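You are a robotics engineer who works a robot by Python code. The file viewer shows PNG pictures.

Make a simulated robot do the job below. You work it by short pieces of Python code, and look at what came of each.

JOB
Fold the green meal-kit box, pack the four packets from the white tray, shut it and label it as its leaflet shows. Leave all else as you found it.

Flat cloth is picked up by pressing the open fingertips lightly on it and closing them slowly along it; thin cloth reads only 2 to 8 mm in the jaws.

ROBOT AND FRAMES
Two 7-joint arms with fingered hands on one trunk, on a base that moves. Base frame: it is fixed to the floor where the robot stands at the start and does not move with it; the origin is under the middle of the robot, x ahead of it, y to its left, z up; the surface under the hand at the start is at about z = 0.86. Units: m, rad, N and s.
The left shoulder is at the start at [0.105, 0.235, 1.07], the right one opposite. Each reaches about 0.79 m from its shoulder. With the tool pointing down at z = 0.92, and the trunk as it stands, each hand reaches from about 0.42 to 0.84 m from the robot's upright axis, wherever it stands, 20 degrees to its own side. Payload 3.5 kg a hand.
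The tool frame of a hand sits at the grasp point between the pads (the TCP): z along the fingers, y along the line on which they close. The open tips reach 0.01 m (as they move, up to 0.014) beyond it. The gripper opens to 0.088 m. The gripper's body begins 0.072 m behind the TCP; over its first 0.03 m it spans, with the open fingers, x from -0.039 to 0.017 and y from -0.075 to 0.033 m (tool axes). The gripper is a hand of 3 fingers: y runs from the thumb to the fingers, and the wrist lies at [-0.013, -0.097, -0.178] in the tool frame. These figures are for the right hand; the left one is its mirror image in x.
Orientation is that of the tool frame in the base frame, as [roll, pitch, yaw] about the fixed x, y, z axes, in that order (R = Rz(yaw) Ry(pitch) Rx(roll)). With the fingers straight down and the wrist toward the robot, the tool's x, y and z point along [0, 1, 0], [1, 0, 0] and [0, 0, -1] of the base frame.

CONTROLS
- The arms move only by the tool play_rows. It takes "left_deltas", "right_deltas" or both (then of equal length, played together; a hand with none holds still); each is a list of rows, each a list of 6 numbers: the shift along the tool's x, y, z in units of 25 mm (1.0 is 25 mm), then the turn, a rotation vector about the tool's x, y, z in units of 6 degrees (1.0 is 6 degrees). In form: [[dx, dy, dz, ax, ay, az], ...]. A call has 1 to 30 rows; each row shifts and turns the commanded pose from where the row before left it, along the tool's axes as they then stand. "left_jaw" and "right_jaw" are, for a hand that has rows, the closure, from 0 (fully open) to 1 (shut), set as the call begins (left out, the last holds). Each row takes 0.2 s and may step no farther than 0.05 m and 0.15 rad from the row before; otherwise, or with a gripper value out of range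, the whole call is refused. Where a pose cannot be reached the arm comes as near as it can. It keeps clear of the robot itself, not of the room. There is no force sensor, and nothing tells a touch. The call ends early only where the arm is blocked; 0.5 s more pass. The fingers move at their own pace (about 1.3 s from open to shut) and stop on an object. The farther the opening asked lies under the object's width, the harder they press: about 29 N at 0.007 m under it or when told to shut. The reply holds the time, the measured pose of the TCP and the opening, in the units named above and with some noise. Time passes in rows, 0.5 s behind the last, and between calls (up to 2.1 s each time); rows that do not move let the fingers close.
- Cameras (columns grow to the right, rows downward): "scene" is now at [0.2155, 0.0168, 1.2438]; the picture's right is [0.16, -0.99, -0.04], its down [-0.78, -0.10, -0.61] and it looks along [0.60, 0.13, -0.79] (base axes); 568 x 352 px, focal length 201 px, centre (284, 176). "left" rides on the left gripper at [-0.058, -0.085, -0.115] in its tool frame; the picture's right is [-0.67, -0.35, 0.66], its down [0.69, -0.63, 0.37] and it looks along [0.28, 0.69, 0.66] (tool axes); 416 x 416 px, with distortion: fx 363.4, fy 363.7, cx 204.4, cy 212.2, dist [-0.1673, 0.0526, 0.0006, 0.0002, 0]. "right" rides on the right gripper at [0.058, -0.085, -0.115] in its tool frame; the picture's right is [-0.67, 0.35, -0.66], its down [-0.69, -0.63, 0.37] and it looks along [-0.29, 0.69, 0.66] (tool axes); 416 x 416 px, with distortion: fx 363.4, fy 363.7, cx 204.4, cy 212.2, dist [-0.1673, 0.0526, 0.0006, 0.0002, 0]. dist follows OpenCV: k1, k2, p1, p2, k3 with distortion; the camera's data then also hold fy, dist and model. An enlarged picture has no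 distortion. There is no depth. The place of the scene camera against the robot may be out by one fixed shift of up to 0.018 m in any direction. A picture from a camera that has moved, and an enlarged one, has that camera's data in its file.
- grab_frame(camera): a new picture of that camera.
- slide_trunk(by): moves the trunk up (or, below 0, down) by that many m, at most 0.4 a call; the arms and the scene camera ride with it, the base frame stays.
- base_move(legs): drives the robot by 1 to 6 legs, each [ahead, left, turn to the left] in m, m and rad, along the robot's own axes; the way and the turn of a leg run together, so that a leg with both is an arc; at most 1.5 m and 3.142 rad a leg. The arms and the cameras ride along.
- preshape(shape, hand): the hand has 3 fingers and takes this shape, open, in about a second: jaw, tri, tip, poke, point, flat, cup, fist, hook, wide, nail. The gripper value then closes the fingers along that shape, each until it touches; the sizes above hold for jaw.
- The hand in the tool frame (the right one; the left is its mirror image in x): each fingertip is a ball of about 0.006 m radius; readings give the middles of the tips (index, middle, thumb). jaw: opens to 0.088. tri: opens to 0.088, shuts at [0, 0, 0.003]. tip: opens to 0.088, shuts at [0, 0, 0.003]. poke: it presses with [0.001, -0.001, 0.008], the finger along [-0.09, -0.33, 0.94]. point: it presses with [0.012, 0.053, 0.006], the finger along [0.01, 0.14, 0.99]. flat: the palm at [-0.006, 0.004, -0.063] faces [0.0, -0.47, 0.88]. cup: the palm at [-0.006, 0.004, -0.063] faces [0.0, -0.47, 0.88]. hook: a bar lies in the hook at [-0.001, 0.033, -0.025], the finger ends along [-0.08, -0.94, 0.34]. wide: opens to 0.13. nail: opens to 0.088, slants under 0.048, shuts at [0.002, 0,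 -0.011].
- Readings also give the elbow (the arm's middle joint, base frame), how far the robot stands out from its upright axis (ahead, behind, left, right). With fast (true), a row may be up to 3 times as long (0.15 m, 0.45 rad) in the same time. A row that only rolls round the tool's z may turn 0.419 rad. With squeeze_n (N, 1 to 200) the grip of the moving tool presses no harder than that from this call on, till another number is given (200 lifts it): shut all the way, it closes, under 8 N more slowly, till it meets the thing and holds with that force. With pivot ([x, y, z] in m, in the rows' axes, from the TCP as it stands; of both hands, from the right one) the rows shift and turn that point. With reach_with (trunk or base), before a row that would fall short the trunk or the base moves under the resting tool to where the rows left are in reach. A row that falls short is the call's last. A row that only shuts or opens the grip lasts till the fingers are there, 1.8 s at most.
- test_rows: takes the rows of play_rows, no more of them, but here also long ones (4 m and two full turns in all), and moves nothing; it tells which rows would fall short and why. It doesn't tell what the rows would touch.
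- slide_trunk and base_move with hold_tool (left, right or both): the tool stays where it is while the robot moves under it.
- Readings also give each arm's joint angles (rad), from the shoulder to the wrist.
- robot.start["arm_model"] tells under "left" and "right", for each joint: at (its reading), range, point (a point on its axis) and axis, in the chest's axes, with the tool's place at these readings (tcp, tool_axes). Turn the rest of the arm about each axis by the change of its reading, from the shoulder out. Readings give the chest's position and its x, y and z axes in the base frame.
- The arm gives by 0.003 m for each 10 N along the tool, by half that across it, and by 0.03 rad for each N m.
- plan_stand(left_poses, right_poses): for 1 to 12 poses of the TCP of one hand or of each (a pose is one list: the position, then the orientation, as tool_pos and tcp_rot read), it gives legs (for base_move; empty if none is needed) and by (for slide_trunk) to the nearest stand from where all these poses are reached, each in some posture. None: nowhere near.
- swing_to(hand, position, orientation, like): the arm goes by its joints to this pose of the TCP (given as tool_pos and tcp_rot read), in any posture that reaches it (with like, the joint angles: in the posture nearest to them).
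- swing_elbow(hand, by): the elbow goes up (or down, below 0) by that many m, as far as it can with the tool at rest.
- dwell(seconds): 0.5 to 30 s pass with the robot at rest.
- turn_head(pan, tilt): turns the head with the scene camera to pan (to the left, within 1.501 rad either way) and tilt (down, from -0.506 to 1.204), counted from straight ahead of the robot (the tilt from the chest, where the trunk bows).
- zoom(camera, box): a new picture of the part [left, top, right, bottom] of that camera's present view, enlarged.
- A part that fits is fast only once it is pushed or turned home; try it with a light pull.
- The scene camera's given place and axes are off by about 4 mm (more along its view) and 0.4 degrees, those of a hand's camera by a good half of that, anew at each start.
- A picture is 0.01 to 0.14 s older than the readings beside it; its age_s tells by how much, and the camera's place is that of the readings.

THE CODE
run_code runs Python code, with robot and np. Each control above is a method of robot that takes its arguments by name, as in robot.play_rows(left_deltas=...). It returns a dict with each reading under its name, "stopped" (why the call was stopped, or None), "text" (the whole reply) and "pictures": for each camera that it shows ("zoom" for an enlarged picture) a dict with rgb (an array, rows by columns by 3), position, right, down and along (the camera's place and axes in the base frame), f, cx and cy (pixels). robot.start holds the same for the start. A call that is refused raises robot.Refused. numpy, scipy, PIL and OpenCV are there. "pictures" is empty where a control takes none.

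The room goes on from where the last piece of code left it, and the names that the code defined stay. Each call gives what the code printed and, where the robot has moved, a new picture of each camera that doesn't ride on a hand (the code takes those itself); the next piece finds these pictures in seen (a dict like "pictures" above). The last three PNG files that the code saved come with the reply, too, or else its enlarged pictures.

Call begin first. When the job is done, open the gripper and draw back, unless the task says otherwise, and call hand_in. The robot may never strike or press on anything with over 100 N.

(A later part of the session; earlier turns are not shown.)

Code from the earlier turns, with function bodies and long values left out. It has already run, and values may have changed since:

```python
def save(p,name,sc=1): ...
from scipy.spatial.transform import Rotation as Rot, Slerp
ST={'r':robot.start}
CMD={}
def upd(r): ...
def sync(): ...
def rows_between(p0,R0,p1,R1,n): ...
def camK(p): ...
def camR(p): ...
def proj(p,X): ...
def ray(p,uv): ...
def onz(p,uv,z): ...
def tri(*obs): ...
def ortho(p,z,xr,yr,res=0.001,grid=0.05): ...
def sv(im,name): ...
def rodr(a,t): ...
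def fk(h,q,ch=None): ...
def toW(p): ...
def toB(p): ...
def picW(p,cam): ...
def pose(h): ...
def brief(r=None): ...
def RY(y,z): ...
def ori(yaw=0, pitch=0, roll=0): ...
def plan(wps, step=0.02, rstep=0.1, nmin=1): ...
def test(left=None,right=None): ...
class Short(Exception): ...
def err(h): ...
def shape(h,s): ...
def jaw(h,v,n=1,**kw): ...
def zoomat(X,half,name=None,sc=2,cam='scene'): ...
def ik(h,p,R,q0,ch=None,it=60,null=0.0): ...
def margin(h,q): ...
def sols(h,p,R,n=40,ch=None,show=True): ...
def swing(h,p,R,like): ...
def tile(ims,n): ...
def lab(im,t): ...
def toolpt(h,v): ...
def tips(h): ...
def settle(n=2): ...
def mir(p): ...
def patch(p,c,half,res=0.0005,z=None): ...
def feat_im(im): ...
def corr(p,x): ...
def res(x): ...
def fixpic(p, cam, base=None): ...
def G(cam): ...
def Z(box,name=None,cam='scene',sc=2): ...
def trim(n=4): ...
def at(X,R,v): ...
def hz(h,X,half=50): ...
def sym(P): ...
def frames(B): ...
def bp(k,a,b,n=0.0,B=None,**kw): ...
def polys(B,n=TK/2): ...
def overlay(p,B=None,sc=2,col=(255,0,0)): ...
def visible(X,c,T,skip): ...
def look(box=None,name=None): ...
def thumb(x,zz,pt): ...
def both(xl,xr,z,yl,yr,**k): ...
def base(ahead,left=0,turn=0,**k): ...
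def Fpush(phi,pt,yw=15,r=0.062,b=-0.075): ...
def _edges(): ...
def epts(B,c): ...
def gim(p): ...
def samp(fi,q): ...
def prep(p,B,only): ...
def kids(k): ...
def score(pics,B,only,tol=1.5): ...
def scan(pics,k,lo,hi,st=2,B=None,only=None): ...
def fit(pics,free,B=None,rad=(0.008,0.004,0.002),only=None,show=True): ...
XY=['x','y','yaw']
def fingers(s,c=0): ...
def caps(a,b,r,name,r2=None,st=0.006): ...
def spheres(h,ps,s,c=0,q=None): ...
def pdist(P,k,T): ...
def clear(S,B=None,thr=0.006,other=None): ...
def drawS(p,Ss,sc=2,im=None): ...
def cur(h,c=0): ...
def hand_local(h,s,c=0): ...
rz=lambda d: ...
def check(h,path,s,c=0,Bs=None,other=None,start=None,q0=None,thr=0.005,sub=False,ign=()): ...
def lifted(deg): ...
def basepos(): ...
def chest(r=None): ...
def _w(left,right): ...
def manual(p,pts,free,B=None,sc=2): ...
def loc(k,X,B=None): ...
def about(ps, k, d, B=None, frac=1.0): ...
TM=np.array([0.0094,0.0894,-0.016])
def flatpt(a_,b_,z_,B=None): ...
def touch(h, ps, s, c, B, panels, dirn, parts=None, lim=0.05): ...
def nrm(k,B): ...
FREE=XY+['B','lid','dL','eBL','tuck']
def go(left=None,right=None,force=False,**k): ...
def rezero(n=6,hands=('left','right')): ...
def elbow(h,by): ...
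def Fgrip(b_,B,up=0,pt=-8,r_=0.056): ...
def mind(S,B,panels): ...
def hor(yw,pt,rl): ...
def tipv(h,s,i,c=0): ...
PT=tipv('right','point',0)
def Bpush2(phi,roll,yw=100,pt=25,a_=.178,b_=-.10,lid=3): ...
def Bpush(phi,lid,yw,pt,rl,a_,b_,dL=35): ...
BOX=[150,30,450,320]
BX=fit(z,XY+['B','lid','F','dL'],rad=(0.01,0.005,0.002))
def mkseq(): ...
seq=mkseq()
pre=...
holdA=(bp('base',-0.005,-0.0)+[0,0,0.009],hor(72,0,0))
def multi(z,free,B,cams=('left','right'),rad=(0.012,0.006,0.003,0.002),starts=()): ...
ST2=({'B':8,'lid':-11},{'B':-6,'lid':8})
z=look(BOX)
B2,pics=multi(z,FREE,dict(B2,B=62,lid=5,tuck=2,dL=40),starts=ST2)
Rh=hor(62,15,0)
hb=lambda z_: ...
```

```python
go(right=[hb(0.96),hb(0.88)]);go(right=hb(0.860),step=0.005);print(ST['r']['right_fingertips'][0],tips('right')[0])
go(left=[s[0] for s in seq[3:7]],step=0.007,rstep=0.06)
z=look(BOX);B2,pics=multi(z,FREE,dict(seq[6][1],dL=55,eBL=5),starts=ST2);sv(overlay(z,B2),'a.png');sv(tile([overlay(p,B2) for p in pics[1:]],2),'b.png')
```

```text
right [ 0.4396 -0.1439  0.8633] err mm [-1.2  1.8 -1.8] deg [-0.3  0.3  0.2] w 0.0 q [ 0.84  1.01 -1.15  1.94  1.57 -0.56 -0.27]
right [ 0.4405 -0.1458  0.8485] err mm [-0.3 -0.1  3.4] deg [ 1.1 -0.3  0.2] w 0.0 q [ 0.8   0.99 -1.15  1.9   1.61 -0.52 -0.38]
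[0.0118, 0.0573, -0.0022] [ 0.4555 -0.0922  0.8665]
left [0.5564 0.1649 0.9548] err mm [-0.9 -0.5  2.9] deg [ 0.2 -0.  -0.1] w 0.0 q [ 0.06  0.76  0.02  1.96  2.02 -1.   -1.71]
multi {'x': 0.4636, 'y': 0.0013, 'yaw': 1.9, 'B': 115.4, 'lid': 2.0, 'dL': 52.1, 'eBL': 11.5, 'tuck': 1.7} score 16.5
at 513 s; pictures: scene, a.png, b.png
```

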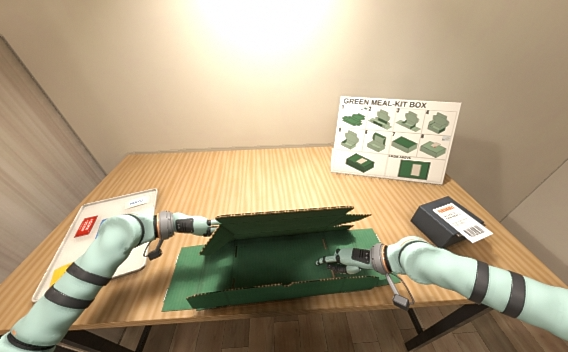

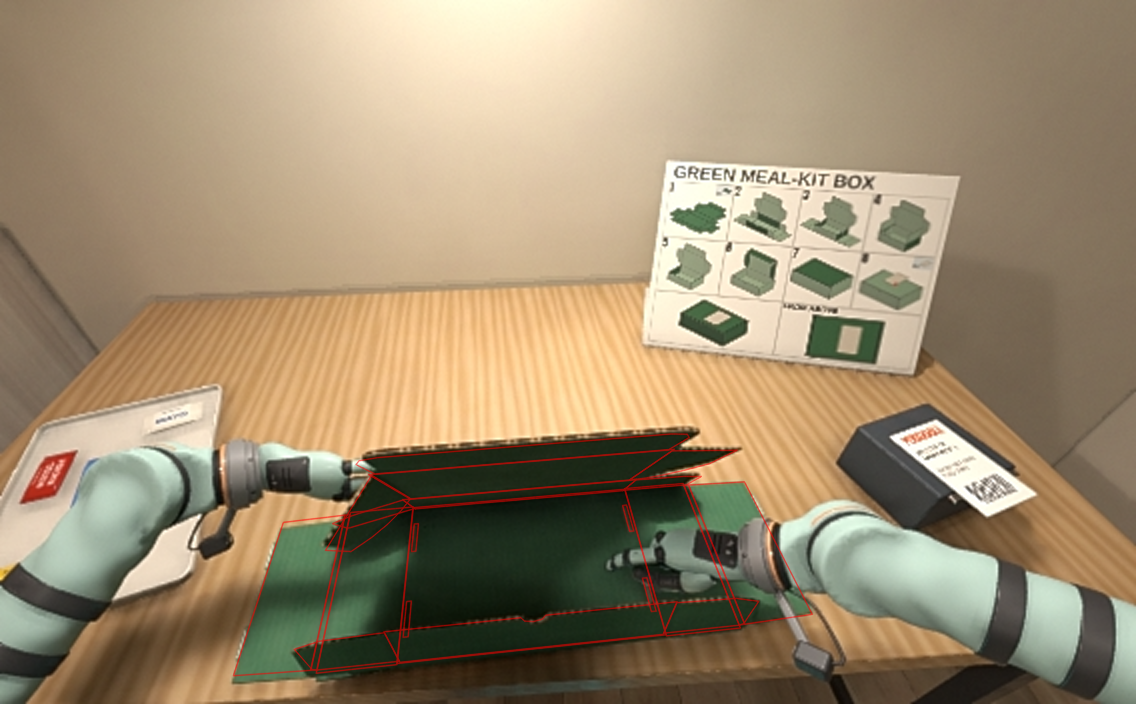

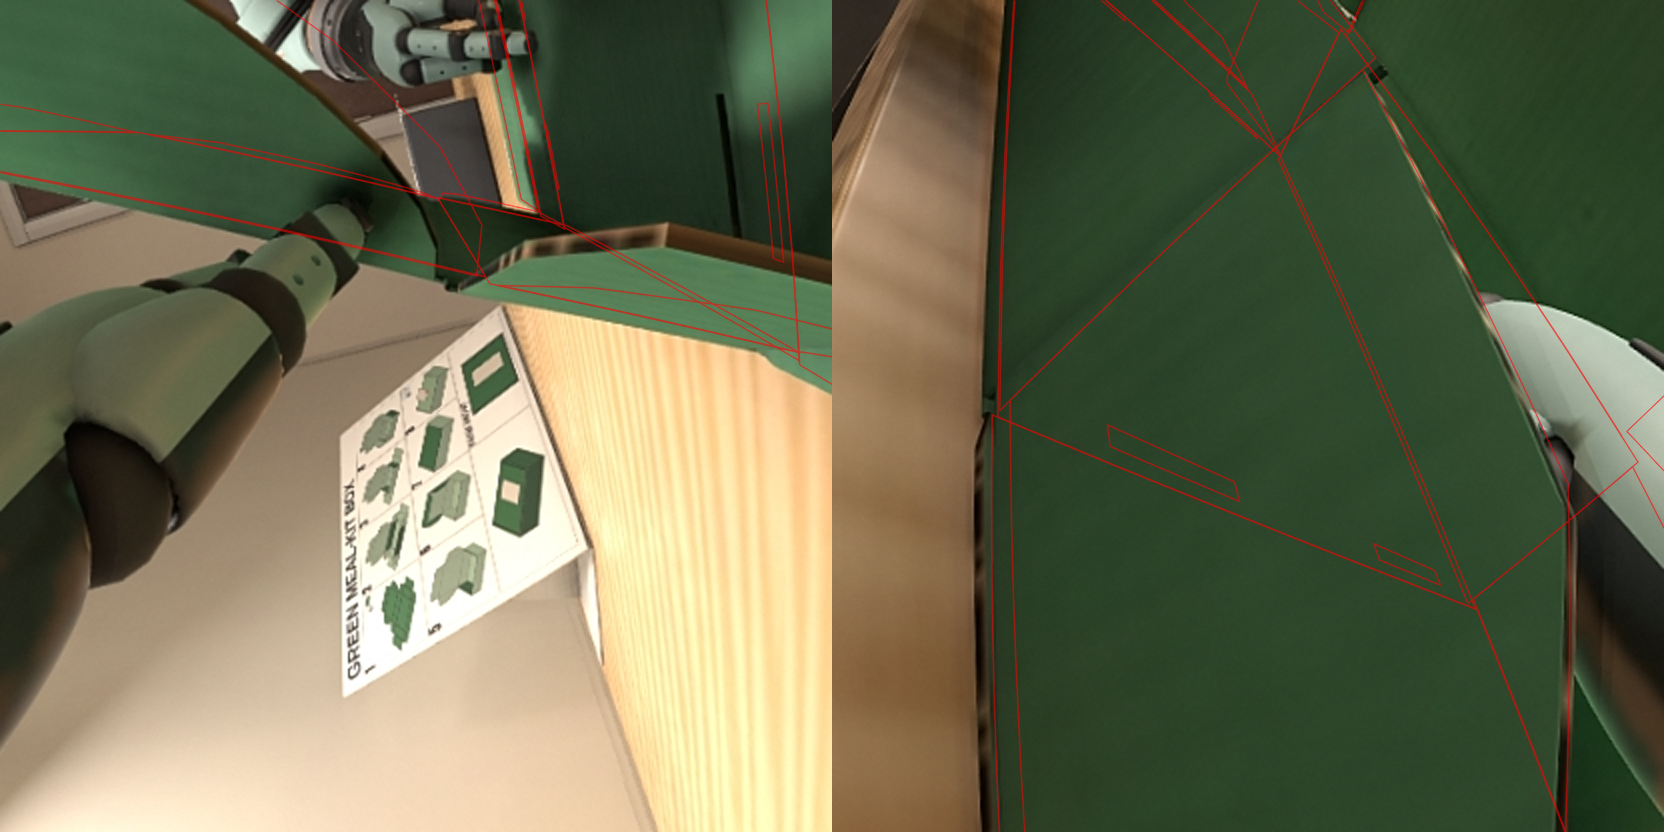

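```python
FT=XY+['z','pitch','roll','SL','SR','B','lid','dL','eBL']
B3,pics=multi(z,FT,dict(B2,z=0.004,roll=2,SL=-4,eBL=18),rad=(0.01,0.006,0.003,0.002))
BX.update(x=B3['x'],y=B3['y'],yaw=B3['yaw'])
s7=Bpush(122,6,-89,25,57,.216,.092);s8=Bpush(129,6,-88,24,58,.216,.092)
print(clear(cur('right'),s8[1],0.012))
go(left=[s7[0],s8[0]],step=0.006,rstep=0.06)
z=look(BOX);B3,pics=multi(z,FT,dict(B3,B=127),starts=ST2);sv(overlay(z,B3),'a.png');sv(overlay(pics[1],B3),'b.png')
```

```text
multi {'x': 0.4604, 'y': 0.0022, 'yaw': 2.7, 'z': 0.0021, 'pitch': 1.3, 'roll': 1.6, 'SL': -4.9, 'SR': 2.7, 'B': 109.0, 'lid': 11.5, 'dL': 51.2, 'eBL': 22.7} score 19.1
{'idx2:base': 12, 'idx3:base': -1, 'mid1:base': 12, 'mid1:SR': 12, 'mid2:SR': 9, 'mid3:SR': 9, 'idx3:table': 2, 'mid2:table': 12}
left [0.5066 0.172  0.9442] err mm [-2.7  0.5  2.5] deg [ 0.1 -0.3 -0.1] w 0.0 q [-0.15  0.69  0.06  2.16  1.83 -0.87 -1.71]
multi {'x': 0.4582, 'y': -0.0005, 'yaw': 4.1, 'z': 0.0017, 'pitch': 1.0, 'roll': 0.8, 'SL': -1.7, 'SR': 2.3, 'B': 127.6, 'lid': 11.5, 'dL': 48.8, 'eBL': 21.9} score 15.7
at 516 s; pictures: scene, a.png, b.png
```

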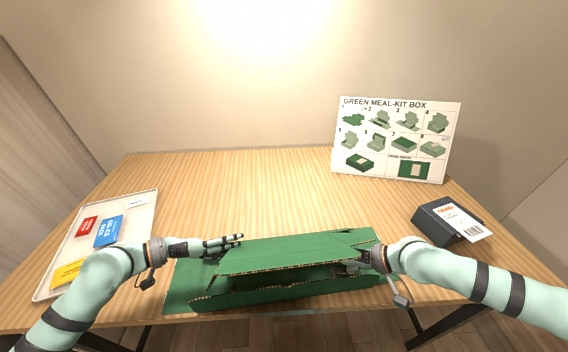

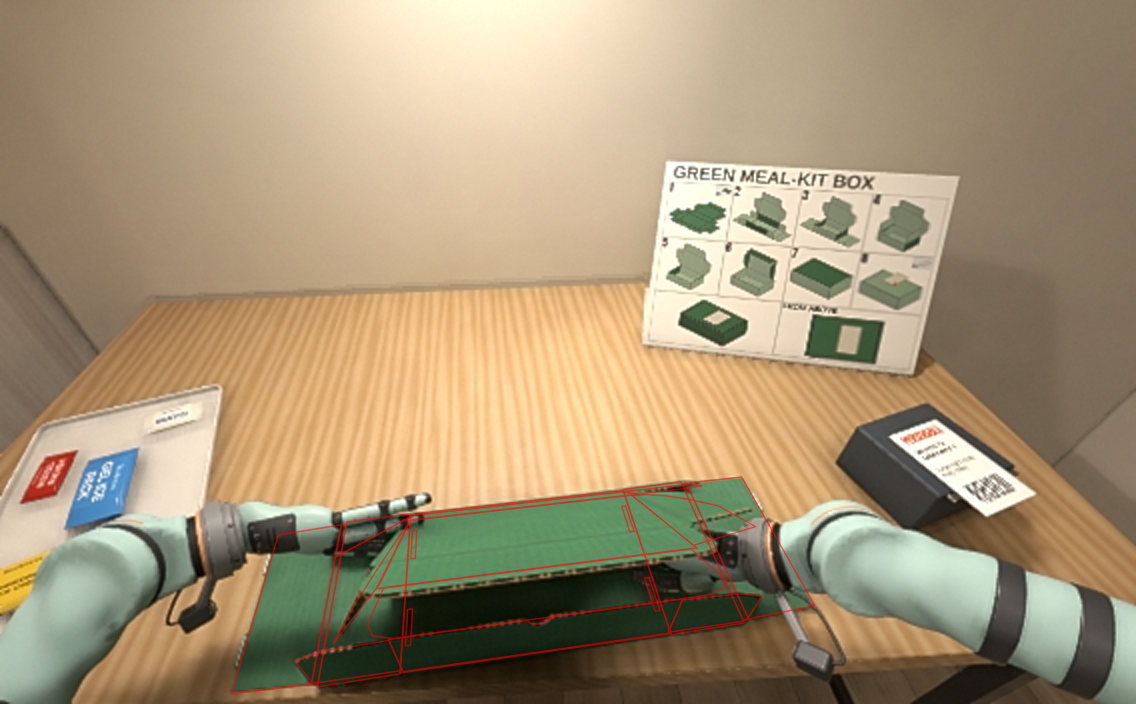

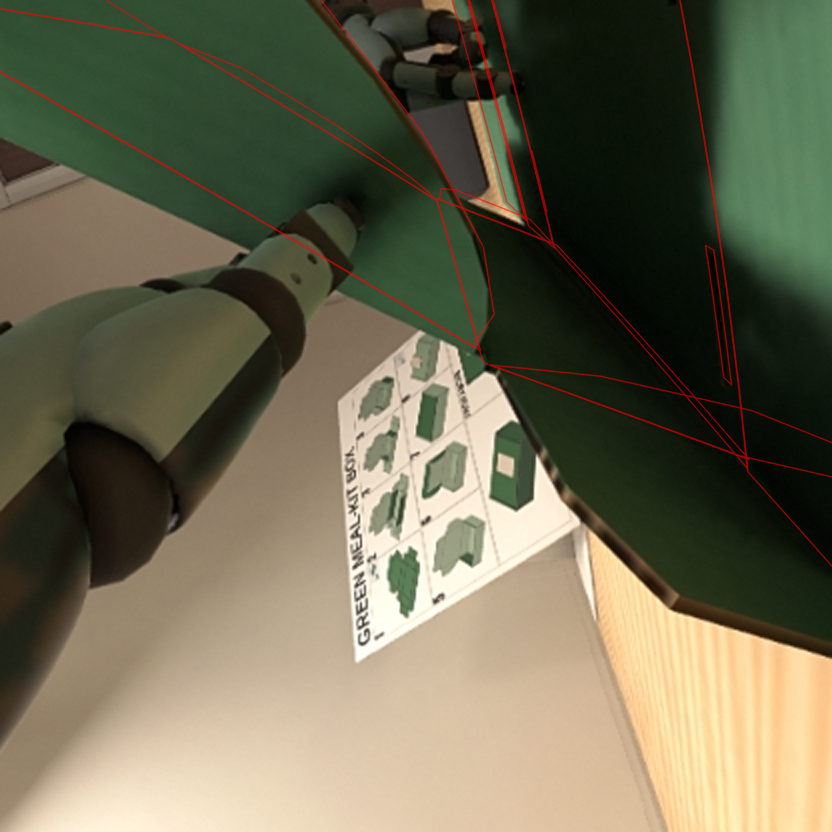

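```python
BX.update(x=B3['x'],y=B3['y'],yaw=B3['yaw'])
bk=[Bpush(f,3,-90,27,rl,.216,.095)[0] for f,rl in((115,55),(100,50),(88,44),(76,38))]
go(left=bk,step=0.008,rstep=0.07)
z=look(BOX);B2,pics=multi(z,FREE+['F','eBR','dR'],dict(BX,B=88,lid=3,dL=40,eBL=3,tuck=0),starts=ST2);sv(overlay(z,B2),'a.png');sv(overlay(pics[1],B2),'b.png');print(clear(cur('left'),B2,0.02))
```

```text
left [0.608  0.1776 0.9342] err mm [-1.1 -0.5 -0.8] deg [ 0.1 -0.2  0.1] w 0.0 q [ 0.27  0.85 -0.1   1.7   2.11 -1.07 -1.45]
multi {'x': 0.4593, 'y': 0.0, 'yaw': 3.9, 'B': 87.6, 'lid': 6.4, 'dL': 39.2, 'eBL': 4.6, 'tuck': 1.5, 'F': 89.7, 'eBR': 1.2, 'dR': -3.5} score 21.8
{'th3:B': 18, 'th3:lid': 15, 'th3:eBL': 19, 'th3:dL': 13}
at 520 s; pictures: scene, a.png, b.png
```

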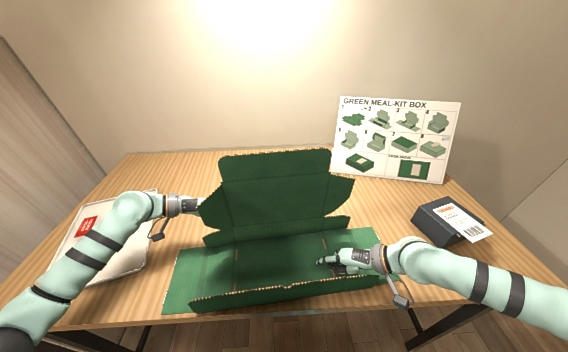

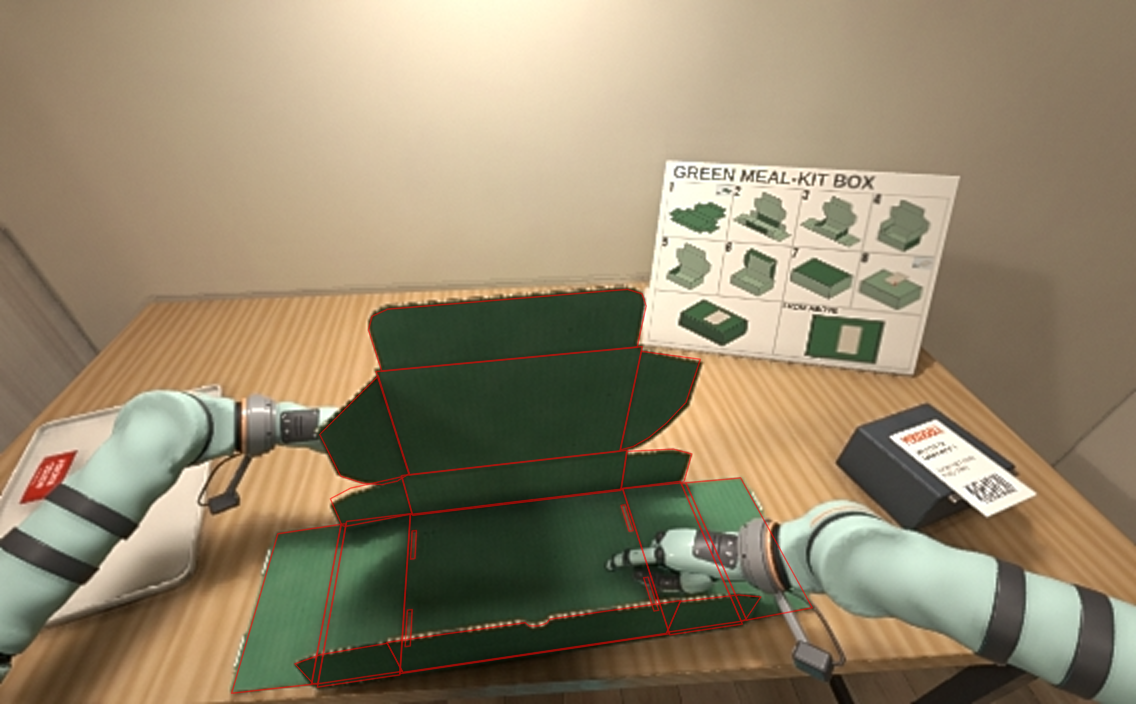

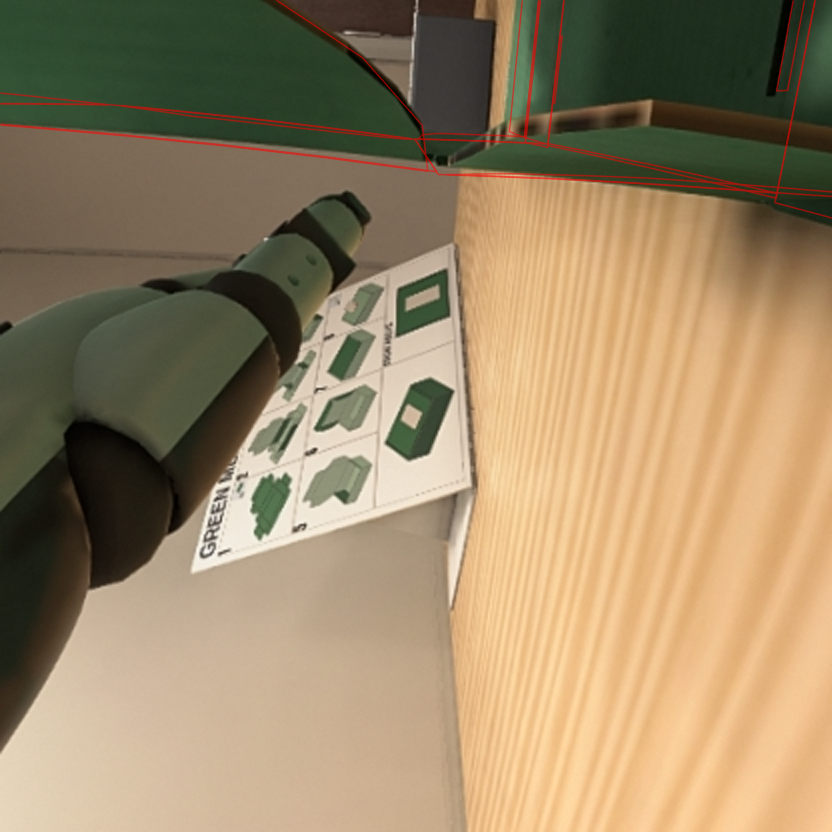

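```python
BX=dict(B2,B=89,lid=4,eBR=0,dR=0)
t1=tips('left')[1]
lp=[at(t1+[0.005,0.10,0.0],ori(-85,25,-15),TM),at(t1+[-0.01,0.15,0.05],ori(-70,5),TM)]
q=check('left',lp,'flat',0,BX,sub=True,thr=0.01);print(q)
go(left=lp,step=0.012)
shape('left','jaw');jaw('left',0.35,squeeze_n=30);settle(2);print(ST['r']['left_fingertips'],toW(ST['r']['left_elbow']))
TI=tipv('left','jaw',0,0.35);TT=tipv('left','jaw',2,0.35);print(TI,TT)
def dflat(delta,pt=18,h_=0.292):
    B=dict(BX,dL=delta);f=bp('lid',h_+0.008,.124,-0.0085,B=B);t=bp('dL',h_-0.012,.1225+0.056,0.008,B=B)
    d=f-t;R=ori(np.degrees(np.arctan2(d[1],d[0])),pt);return at(f,R,TI),B
sq=[dflat(d) for d in(52,39,20,0,-12,-22)]
pre=[(sq[0][0][0]+[0,0.03,0.10],sq[0][0][1]),(sq[0][0][0]+[0.004,0.0,0.05],sq[0][0][1])]
q=check('left',pre+[s[0] for s in sq],'jaw',0.35,[BX]*3+[s[1] for s in sq[1:]],thr=0.006,sub=False);print(q);print(test(left=pre+[s[0] for s in sq]))
```

```text
l 0 ok m 0.06 q4 1.26 {}
l 1 ok m 0.34 q4 1.75 {}
[ 0.1222  1.6078 -0.1137  1.7537  2.5191 -1.1888 -0.6774]
left [0.5352 0.334  1.0071] err mm [-1.5  0.4 -1.4] deg [-0.   0.   0.2] w 0.0 q [ 0.07  1.48  0.05  1.77  2.43 -1.32 -0.55]
left jaw [[-0.005, 0.0511, 0.0005], [0.0091, 0.0528, 0.0022], [-0.0102, -0.0432, 0.0025]] 0.0816
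left jaw 0.35 [[-0.0052, 0.0335, 0.0035], [0.0083, 0.0344, 0.0039], [-0.0001, -0.033, 0.0022]] 0.0543
[[-0.0049, 0.0343, 0.0032], [0.0087, 0.0342, 0.0033], [0.0008, -0.0349, 0.002]] [0.2356 0.5368 1.1674]
[-0.0057  0.0336  0.0024] [-0.     -0.035   0.0017]
l 0 ok m 0.13 q4 2.39 {}
l 1 ok m 0.10 q4 2.41 {'idx1:tuck': 5, 'idx2:tuck': 5}
l 2 ok m 0.07 q4 2.44 {'idx1:lid': 0, 'idx2:lid': -2, 'idx3:lid': -2, 'idx1:tuck': 5, 'idx2:tuck': 6, 'idx1:dL': 1, 'idx2:dL': -5, 'idx3:dL': -2}
l 3 ok m 0.14 q4 2.38 {'idx1:lid': 3, 'idx2:lid': -1, 'idx3:lid': -1, 'idx1:dL': 2, 'idx2:dL': -3, 'idx3:dL': -1, 'th2:dL': -5, 'th3:dL': -4}
l 4 ok m 0.30 q4 2.21 {'idx1:lid': 6, 'idx2:lid': 1, 'idx3:lid': 1, 'idx1:dL': 4, 'idx2:dL': -2, 'idx3:dL': 0, 'th2:dL': -4, 'th3:dL': -4}
l 5 ok m 0.19 q4 1.96 {'idx2:lid': 2, 'idx3:lid': 1, 'idx1:dL': 4, 'idx2:dL': -2, 'idx3:dL': 0, 'th2:dL': -1, 'th3:dL': -3}
l 6 ok m 0.11 q4 1.78 {'idx2:lid': 3, 'idx3:lid': 1, 'idx1:dL': 5, 'idx2:dL': -2, 'idx3:dL': -1, 'th2:dL': 1, 'th3:dL': -2}
l 7 ok m 0.03 q4 1.62 {'idx2:lid': 4, 'idx3:lid': 1, 'idx1:dL': 5, 'idx2:dL': -3, 'idx3:dL': -2, 'th2:dL': 2, 'th3:dL': -1}
[-0.8676  2.5316  0.5207  1.6163  0.0784  1.0896  0.9095]
every row is in reach
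left fingertips at the last pose, as now bent (base frame): [[0.685, 0.154, 1.075], [0.698, 0.15, 1.076], [0.712, 0.215, 1.055]]
at 527 s; pictures: scene
```

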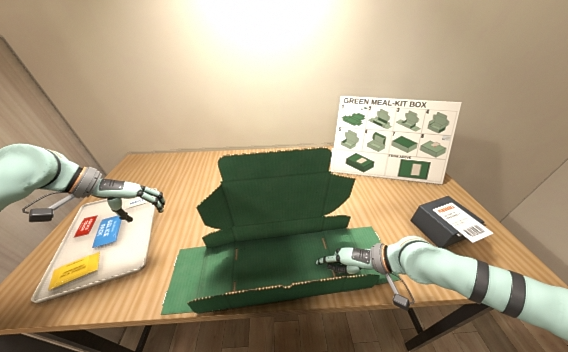

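```python
p0=CMD['right'][0]
rp=[(p0+[0,0,0.05],CMD['right'][1]),(p0+[0,-0.04,0.13],ori(55,10)),(np.array([0.45,-0.25,1.02]),ori(35,0))]
check('right',rp,'point',0,BX,sub=True,thr=0.01);go(right=rp,step=0.015)
base(-0.09,-0.035,0);base(0,0,0.206)
upd(robot.turn_head(pan=0.0,tilt=0.6));brief()
def reset(h,p,R,like=(1.3,1.2,-1.0,2.0,1.8,-1.4,1.0)):
    q,e,pts=ik(h,np.array(p,float),R,like);assert e<0.002;print(q.round(2),pts[3]);swing(h,p,R,q)
print(clear(cur('left',.35),BX,0.1))
```

```text
r 0 ok m 0.53 q4 1.98 {}
r 1 ok m 0.39 q4 2.12 {}
r 2 ok m 0.37 q4 2.14 {}
right [ 0.4517 -0.2479  1.0189] err mm [ 1.7  2.1 -1.1] deg [ 0.2 -0.1 -0. ] w 0.0 q [ 1.2   1.39 -1.09  2.16  1.68 -1.    0.57]
base at [-0.0414  0.0037] -0.206 None
base at [-0.0415  0.0063] 0.005 None
t 538.3 stopped None
  left [0.3627 0.4125 1.0061] y [ 0.53 -0.84  0.09] z [ 0.05 -0.08 -1.  ] w 0.0566 jaw q [ 0.06  1.49  0.06  1.78  2.43 -1.32 -0.55]
  right [ 0.4002 -0.1739  1.0183] y [ 0.68  0.73 -0.  ] z [-0. -0. -1.] w 0.0 point q [ 1.21  1.39 -1.09  2.16  1.68 -1.01  0.57]
{}
at 538 s; pictures: scene
```

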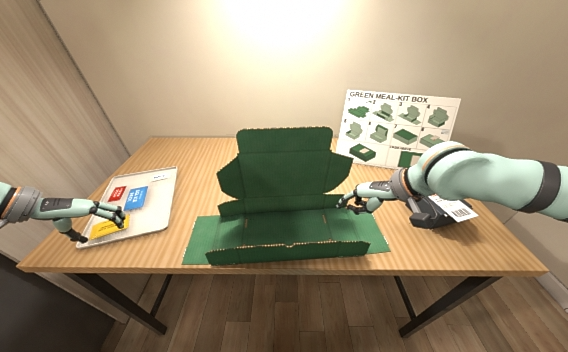

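```python
def reset(h,p,R,like=(1.3,1.2,-1.0,2.0,1.8,-1.4,1.0),c=0):
    q,e,pts=ik(h,np.array(p,float),R,like);assert e<0.002;q0=np.array(ST['r'][h+'_joint angles']);o=cur('left' if h=='right' else 'right')
    for t in np.linspace(0,1,12):
        qq=q0+(q-q0)*t;tt,M,_,_=fk(h,qq);cl=clear(spheres(h,(tt,Rot.from_matrix(M)),ST['r'][h+'_shape'],c,qq),BX,0.04,o)
        if cl: print('too near',t,cl);return
    swing(h,p,R,q)
go(left=([0.37,0.33,1.06],ori(-55)))
reset('left',[0.40,0.26,1.10],ori(-45),c=.35);rezero(3)
BOX=[160,90,420,290]
z=look(BOX);BX,pics=multi(z,FREE+['F','eBR','dR'],BX,starts=ST2);sv(overlay(z),'a.png')
def dflat(delta,pt=18,h_=0.292):
    B=dict(BX,dL=delta);f=bp('lid',h_+0.008,.124,-0.0095,B=B);t=bp('dL',h_-0.012,.1225+0.056,0.008,B=B)
    d=f-t;R=ori(np.degrees(np.arctan2(d[1],d[0])),pt);return at(f,R,TI),B
sq=[dflat(d) for d in(55,39,20,0,-12,-22)]
off=np.array([0.005,0,0]);pre=[(sq[0][0][0]+off+[0,0.03,0.10],sq[0][0][1]),(sq[0][0][0]+off+[0.002,0.0,0.05],sq[0][0][1]),(sq[0][0][0]+off,sq[0][0][1])]
q=check('left',pre+[s[0] for s in sq[1:]],'jaw',0.35,[BX]*3+[s[1] for s in sq[1:]],thr=0.004);print(q);print(test(left=pre+[s[0] for s in sq]))
```

```text
left [0.3687 0.3309 1.0615] err mm [-1.3  0.9  1.5] deg [ 0.  -0.1  0. ] w 0.0566 q [ 0.42  1.6  -0.18  2.    2.29 -1.26 -0.12]
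left swing None err [ 0.2 -0.2 -1.1] [-0.1 -0.1  0.1] [1.059, 1.559, -0.737, 2.073, 2.073, -1.203, 0.353]
left offset [ 0.1 -0.1 -0.8]
right offset [ 0.2 -0.5 -0.2]
multi {'x': 0.4591, 'y': -0.001, 'yaw': 4.0, 'B': 89.5, 'lid': 3.1, 'dL': 37.5, 'eBL': 10.3, 'tuck': 1.7, 'F': 90.7, 'eBR': -4.2, 'dR': -5.8} score 34.1
l 0 ok m 0.58 q4 1.93 {}
l 1 ok m 0.56 q4 1.95 {}
l 2 ok m 0.54 q4 1.97 {'idx1:lid': -1, 'idx2:lid': -1, 'idx3:lid': 2, 'idx1:dL': 1, 'idx2:dL': -1, 'idx3:dL': 2}
l 3 ok m 0.61 q4 1.90 {'idx1:lid': 3, 'idx2:lid': -1, 'idx3:lid': 0, 'idx1:dL': 2, 'idx2:dL': -2, 'idx3:dL': -1, 'th2:dL': -5, 'th3:dL': -4}
l 4 ok m 0.81 q4 1.70 {'idx2:lid': 1, 'idx3:lid': 1, 'idx1:dL': 4, 'idx2:dL': -1, 'idx3:dL': 0, 'th2:dL': -4, 'th3:dL': -4}
l 5 ok m 0.51 q4 1.40 {'idx2:lid': 3, 'idx3:lid': 2, 'idx2:dL': -1, 'idx3:dL': 0, 'th2:dL': -1, 'th3:dL': -2}
l 6 ok m 0.30 q4 1.15 {'idx2:lid': 4, 'idx3:lid': 2, 'idx2:dL': -1, 'idx3:dL': 0, 'th2:dL': 1, 'th3:dL': -1}
l 7 ok m 0.14 q4 0.88 {'idx3:lid': 2, 'idx2:dL': -2, 'idx3:dL': -1, 'th2:dL': 2, 'th3:dL': 0}
[ 1.3409  0.778  -0.8774  0.8803  2.7239 -1.6925 -0.7828]
every row is in reach
left fingertips at the last pose, as now bent (base frame): [[0.686, 0.154, 1.075], [0.699, 0.15, 1.076], [0.712, 0.215, 1.055]]
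at 543 s; pictures: scene, a.png
```

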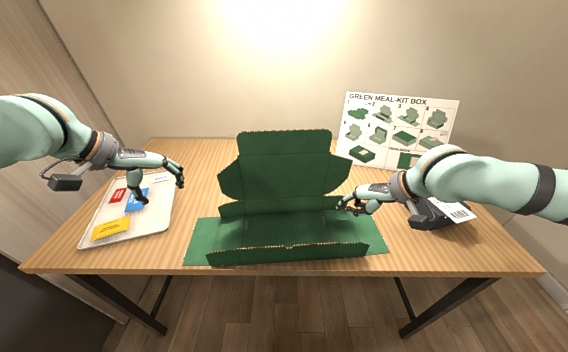

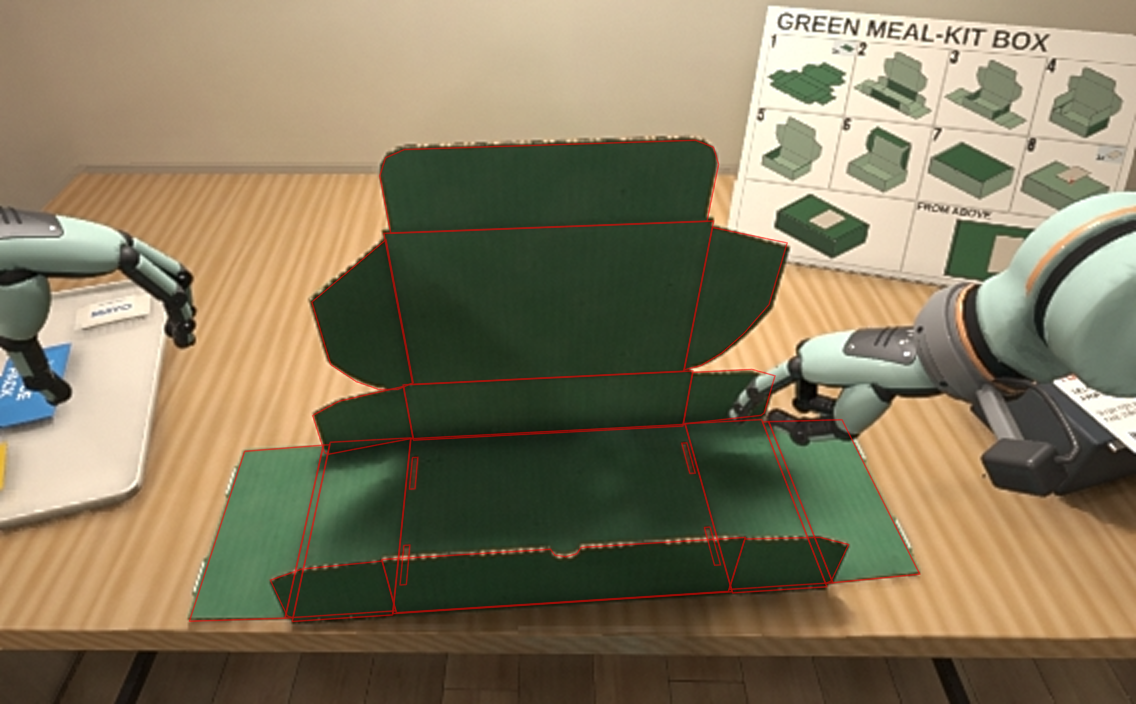

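```python
sq=[dflat(d,pt) for d,pt in((55,6),(39,8),(20,12),(0,16),(-12,18),(-22,18))]
off=np.array([0.007,0,0]);pre=[(sq[0][0][0]+off+[0,0.03,0.10],sq[0][0][1]),(sq[0][0][0]+off+[0.002,0.0,0.05],sq[0][0][1]),(sq[0][0][0]+off,sq[0][0][1])]
q=check('left',pre,'jaw',0.35,BX,thr=0.004,sub=True)
go(left=pre[:2]);go(left=pre[2],step=0.008)
save(look(BOX),'a.png',2)
go(left=[s[0] for s in sq[1:5]],step=0.006,rstep=0.06)
z=look(BOX);B2,pics=multi(z,FREE,dict(BX,dL=-5),starts=ST2);sv(overlay(z,B2),'b.png');sv(overlay(pics[1],B2),'c.png')
```

```text
l 0 ok m 0.76 q4 1.75 {}
l 1 ok m 0.73 q4 1.79 {}
l 2 ok m 0.69 q4 1.82 {'idx1:lid': 3, 'idx2:lid': 3}
left [0.5214 0.1445 1.1263] err mm [ 2.5 -0.3  1.7] deg [-0.1  0.2 -0.3] w 0.0566 q [ 1.45  1.05 -0.99  1.8   1.58 -1.44  1.2 ]
left [0.5166 0.1447 1.0743] err mm [-0.3 -0.1 -0.3] deg [ 0.   0.1 -0.3] w 0.0566 q [ 1.34  1.04 -1.01  1.84  1.44 -1.37  1.22]
left [0.5394 0.163  1.0672] err mm [-1.2  0.9 -0.4] deg [-0.  -0.  -0.1] w 0.0555 q [ 1.18  0.85 -0.68  1.18  2.44 -1.51 -0.57]
multi {'x': 0.4575, 'y': 0.0083, 'yaw': -1.9, 'B': 82.4, 'lid': 17.4, 'dL': -4.0, 'eBL': 25.7, 'tuck': -6.4} score 19.1
at 553 s; pictures: scene, a.png, b.png, c.png
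```

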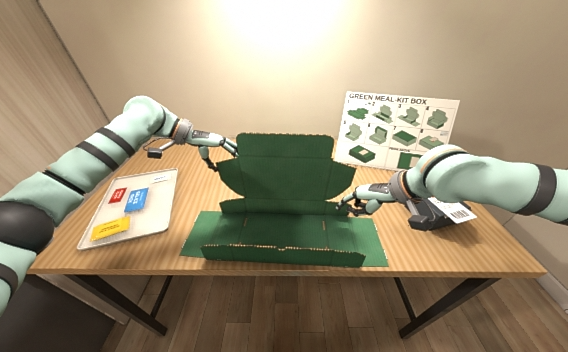

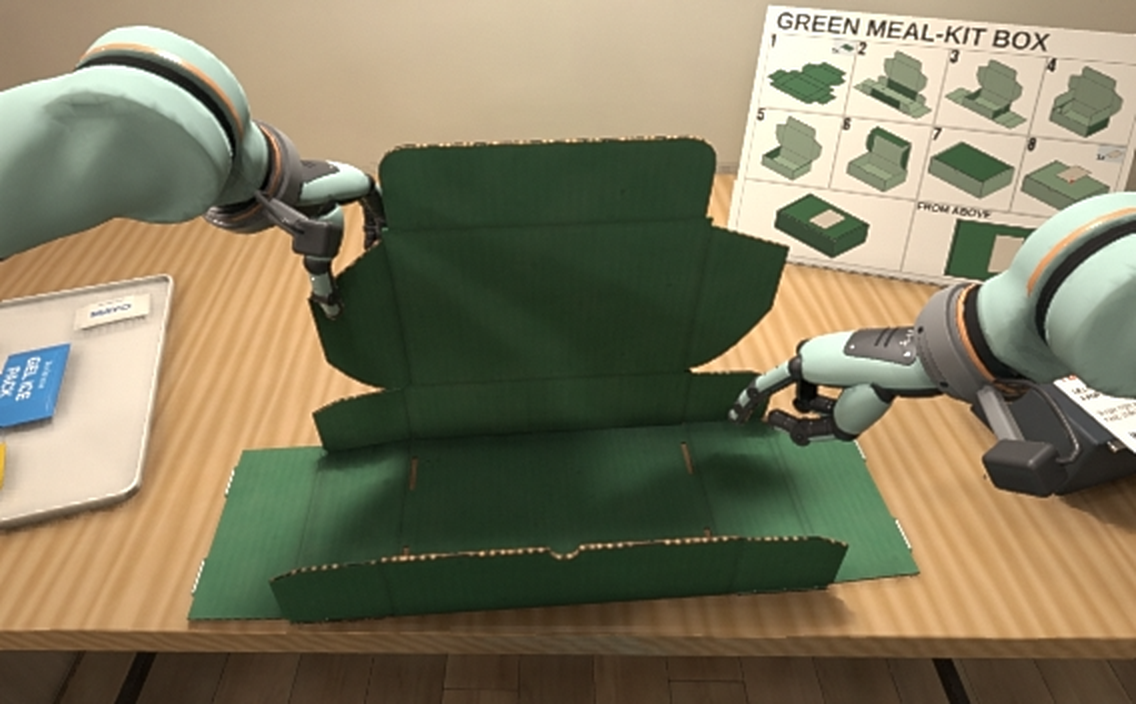

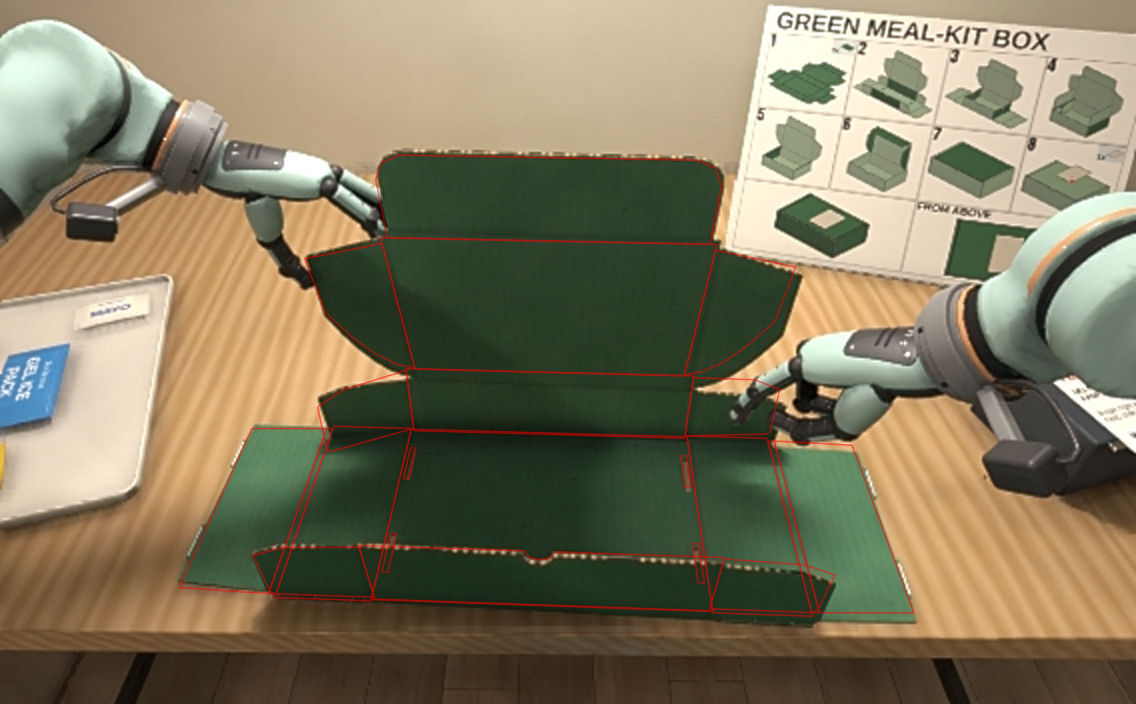

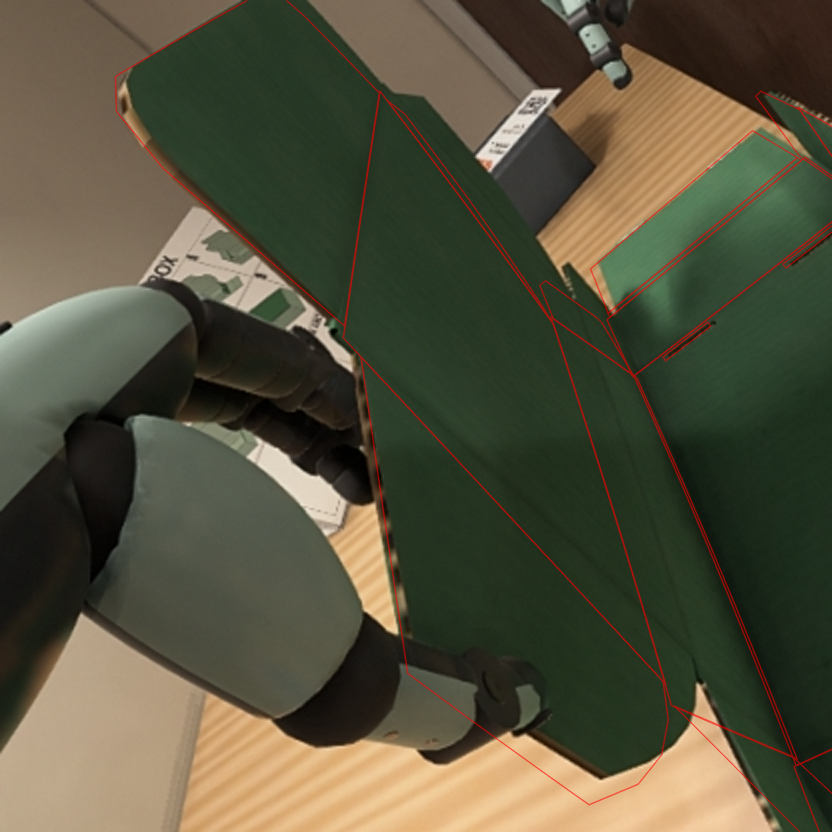

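```python
B2,pics=multi(z,FREE+['F','dR','eBR'],dict(BX,x=0.455,y=0.005,yaw=-3.5,B=95,lid=2,dL=8,eBL=5,eBR=0,dR=0),starts=({'B':4},{'dL':8},{'dL':-8},{'B':-4,'lid':4}))
hb=lambda z_:at(flatpt(-0.015,-0.085,z_,B2),Rh,PT)
check('right',[hb(0.97),hb(0.88)],'point',0,B2,sub=True,thr=0.006)
go(right=[hb(0.97),hb(0.88)]);go(right=hb(0.861),step=0.005)
z=look(BOX);B2,pics=multi(z,FREE+['F','dR','eBR'],B2,cams=('left',),starts=({'B':4},{'dL':8},{'dL':-8},{'B':-4,'lid':4}));sv(overlay(z,B2),'b.png');sv(overlay(pics[1],B2),'c.png');print(loc('lid',tips('left'),B2))
```

```text
multi {'x': 0.4547, 'y': 0.0094, 'yaw': -3.0, 'B': 94.1, 'lid': 0.2, 'dL': -10.8, 'eBL': 7.5, 'tuck': 1.4, 'F': 90.4, 'dR': -2.5, 'eBR': -3.9} score 31.5
r 0 ok m 0.54 q4 1.97 {}
r 1 ok m 0.70 q4 1.81 {}
right [ 0.42   -0.1268  0.8665] err mm [-1.5 -0.7  1.4] deg [-0.1 -0.1 -0.2] w 0.0 q [ 0.81  1.07 -1.1   1.84  1.54 -0.5  -0.2 ]
right [ 0.4205 -0.1261  0.8502] err mm [-1.   0.1  4.1] deg [ 0.6 -0.3 -0.2] w 0.0 q [ 0.78  1.04 -1.1   1.8   1.57 -0.46 -0.29]
multi {'x': 0.4582, 'y': 0.0068, 'yaw': -5.1, 'B': 94.9, 'lid': 2.8, 'dL': -10.2, 'eBL': 11.5, 'tuck': 0.1, 'F': 90.4, 'dR': -1.0, 'eBR': -2.8} score 25.3
[[ 0.2956  0.138  -0.0057]
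 [ 0.2939  0.1405 -0.0181]
 [ 0.2821  0.1847  0.0044]]
at 557 s; pictures: scene, b.png, c.png
```

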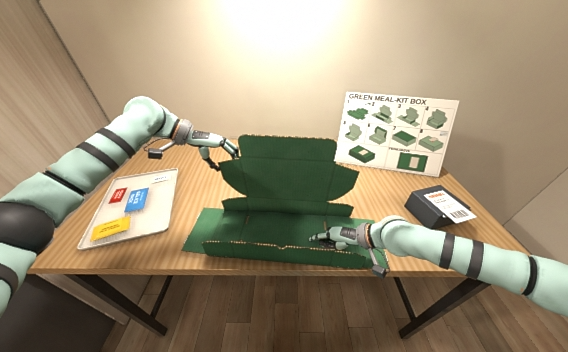

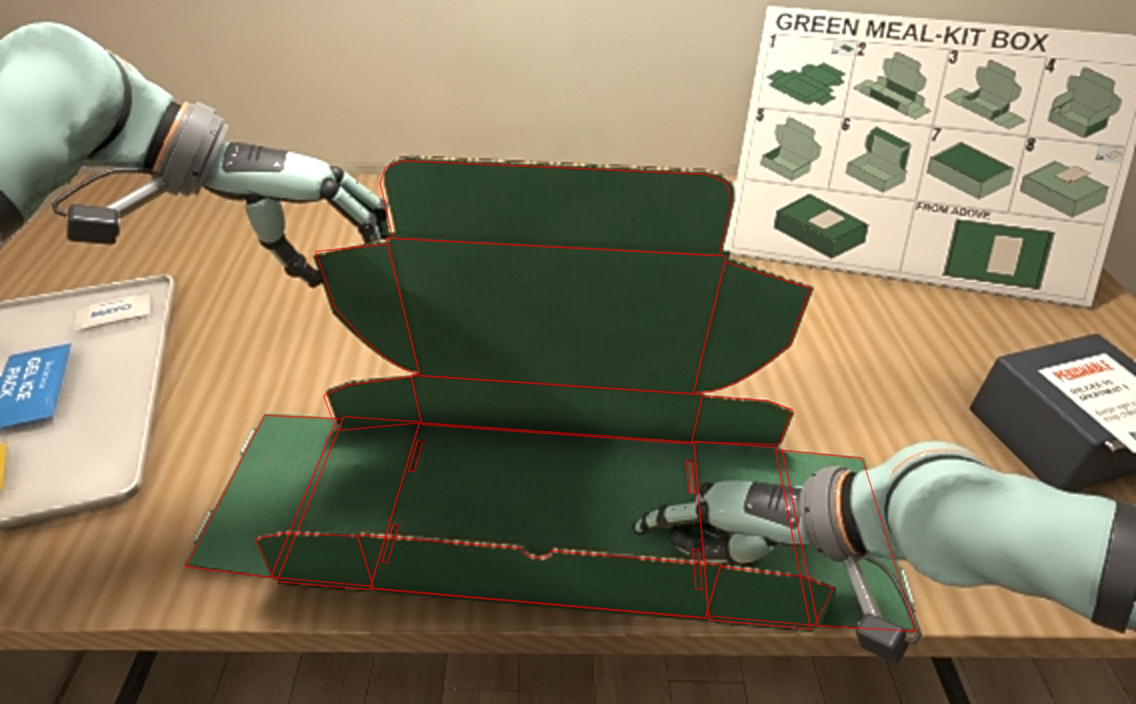

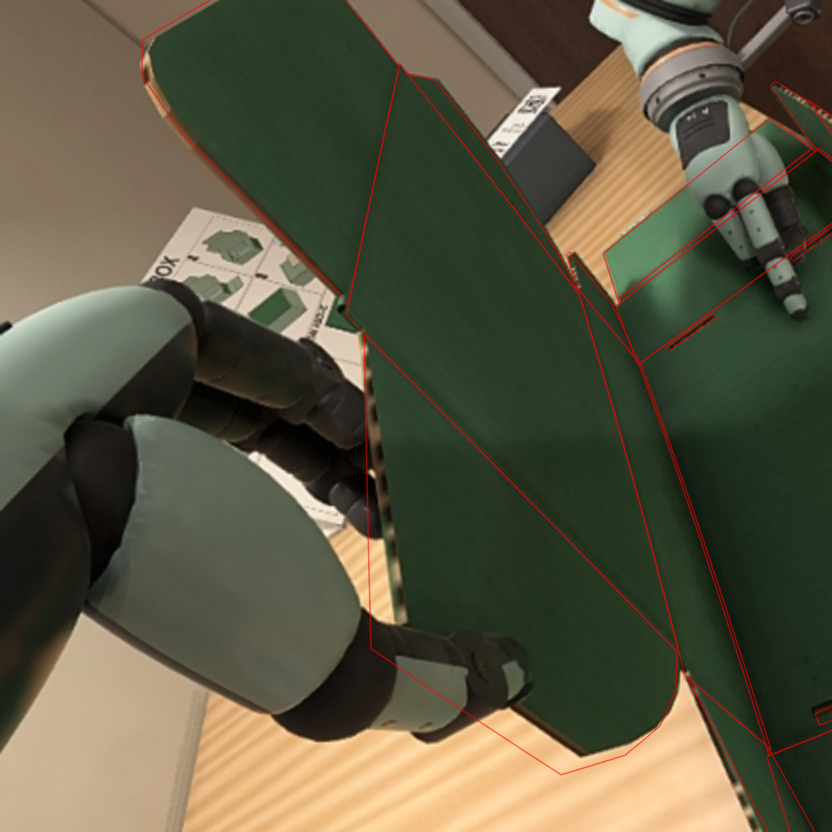

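```python
BX=dict(B2,B=92,lid=2,dL=-3)
sq=[dflat(d,pt) for d,pt in((-6,18),(-16,18),(-26,18))]
print(test(left=[s[0] for s in sq]))
go(left=[s[0] for s in sq],step=0.005,rstep=0.05)
z=look(BOX);B2,pics=multi(z,FREE,dict(BX,dL=-22),cams=('left',),starts=({'B':4},{'dL':8},{'dL':-8}));sv(overlay(pics[1],B2),'a.png')
BX.update(x=B2['x'],y=B2['y'],yaw=B2['yaw'],B=89)
go(left=[dflat(d,pt)[0] for d,pt in((-10,18),(10,15),(22,12))],step=0.006,rstep=0.07)
go(left=(CMD['left'][0]+[0.004,0.02,0.07],None))
z=look(BOX);B2,pics=multi(z,FREE,dict(BX,dL=0),cams=('left',),starts=({'B':4},{'dL':8},{'dL':-8}));sv(overlay(z,B2),'b.png');sv(overlay(pics[1],B2),'c.png')
```

```text
left hand would fall short: row 3 (row 3: the arm is stretched; short by 0.003 m and 0.087 rad; the last pose is in reach with the trunk moved by -0.05 m; with reach_with the robot looks for a place from which the rows are in reach)
left fingertips at the last pose, as now bent (base frame): [[0.702, 0.153, 1.072], [0.712, 0.146, 1.071], [0.73, 0.191, 1.057]]
NOT MOVED: left hand would fall short: row 3 (row 3: the arm is stretched; short by 0.003 m and 0.087 rad; the last pose is in reach with the trunk moved by -0.05 m; with reach_with the robot looks for a place from which the rows are in reach)
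left fingertips at the last pose, as now bent (base frame): [[0.702, 0.153, 1.072], [0.712, 0.146, 1.071], [0.73, 0.191, 1.057]]
Traceback (most recent call last):
  File "code86", line 5, in <module>
    go(left=[s[0] for s in sq],step=0.005,rstep=0.05)
    ~~^^^^^^^^^^^^^^^^^^^^^^^^^^^^^^^^^^^^^^^^^^^^^^^
  File "code65", line 7, in go
    if 'short' in t: print('NOT MOVED:',t);raise Short()
                                           ^^^^^^^^^^^^^
Short
at 557 s; pictures: scene
```

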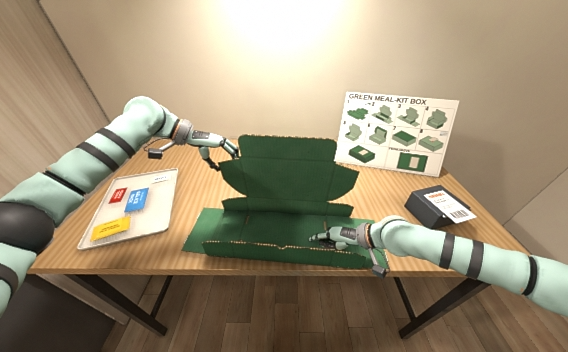

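```python
sq=[dflat(d,pt) for d,pt in((-6,15),(-15,11),(-23,8))]
print(test(left=[s[0] for s in sq]));check('left',[s[0] for s in sq],'jaw',.35,[s[1] for s in sq],thr=0.003)
go(left=[s[0] for s in sq],step=0.005,rstep=0.05)
z=look(BOX);B2,pics=multi(z,FREE,dict(BX,dL=-22),cams=('left',),starts=({'B':4},{'dL':8},{'dL':-8}));sv(overlay(pics[1],B2),'a.png')
BX.update(x=B2['x'],y=B2['y'],yaw=B2['yaw'],B=89)
go(left=[dflat(d,pt)[0] for d,pt in((-10,12),(10,12),(22,12))],step=0.006,rstep=0.07)
go(left=(CMD['left'][0]+[0.004,0.02,0.07],None))
z=look(BOX);B2,pics=multi(z,FREE,dict(BX,dL=0),cams=('left',),starts=({'B':4},{'dL':8},{'dL':-8}));sv(overlay(z,B2),'b.png');sv(overlay(pics[1],B2),'c.png')
```

```text
every row is in reach
left fingertips at the last pose, as now bent (base frame): [[0.702, 0.154, 1.074], [0.713, 0.147, 1.073], [0.728, 0.195, 1.067]]
l 0 ok m 0.38 q4 0.96 {'idx3:lid': 2, 'idx2:dL': 0, 'idx3:dL': 1, 'th2:dL': 0, 'th3:dL': -2}
l 1 ok m 0.29 q4 0.69 {'idx3:lid': 2, 'idx2:dL': 0, 'idx3:dL': 0, 'th2:dL': 1, 'th3:dL': 0}
l 2 ok m 0.16 q4 0.19 {'idx3:lid': 2, 'idx2:dL': -1, 'idx3:dL': 0, 'th3:dL': 2}
left [0.5648 0.1531 1.0736] err mm [ 0.2 -1.5  0.2] deg [0.3 0.2 0. ] w 0.056 q [ 1.55  0.5  -0.7   0.37  2.58 -2.16 -0.78]
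multi {'x': 0.4578, 'y': 0.0061, 'yaw': -5.1, 'B': 90.5, 'lid': 3.0, 'dL': -6.1, 'eBL': 13.1, 'tuck': 0.9} score 26.1
left [0.5484 0.1531 1.0725] err mm [-1.   1.   1.6] deg [ 0.3  0.  -0.3] w 0.0561 q [ 1.14  0.89 -0.65  1.46  1.92 -1.29 -0.  ]
left [0.5528 0.171  1.1439] err mm [-0.7 -1.2  3. ] deg [ 0.2  0.  -0.4] w 0.0561 q [ 1.27  0.94 -0.63  1.39  2.07 -1.43  0.04]
multi {'x': 0.4577, 'y': 0.0048, 'yaw': -5.2, 'B': 88.2, 'lid': 5.0, 'dL': 1.2, 'eBL': 14.8, 'tuck': -0.5} score 22.6
at 565 s; pictures: scene, a.png, b.png, c.png
```

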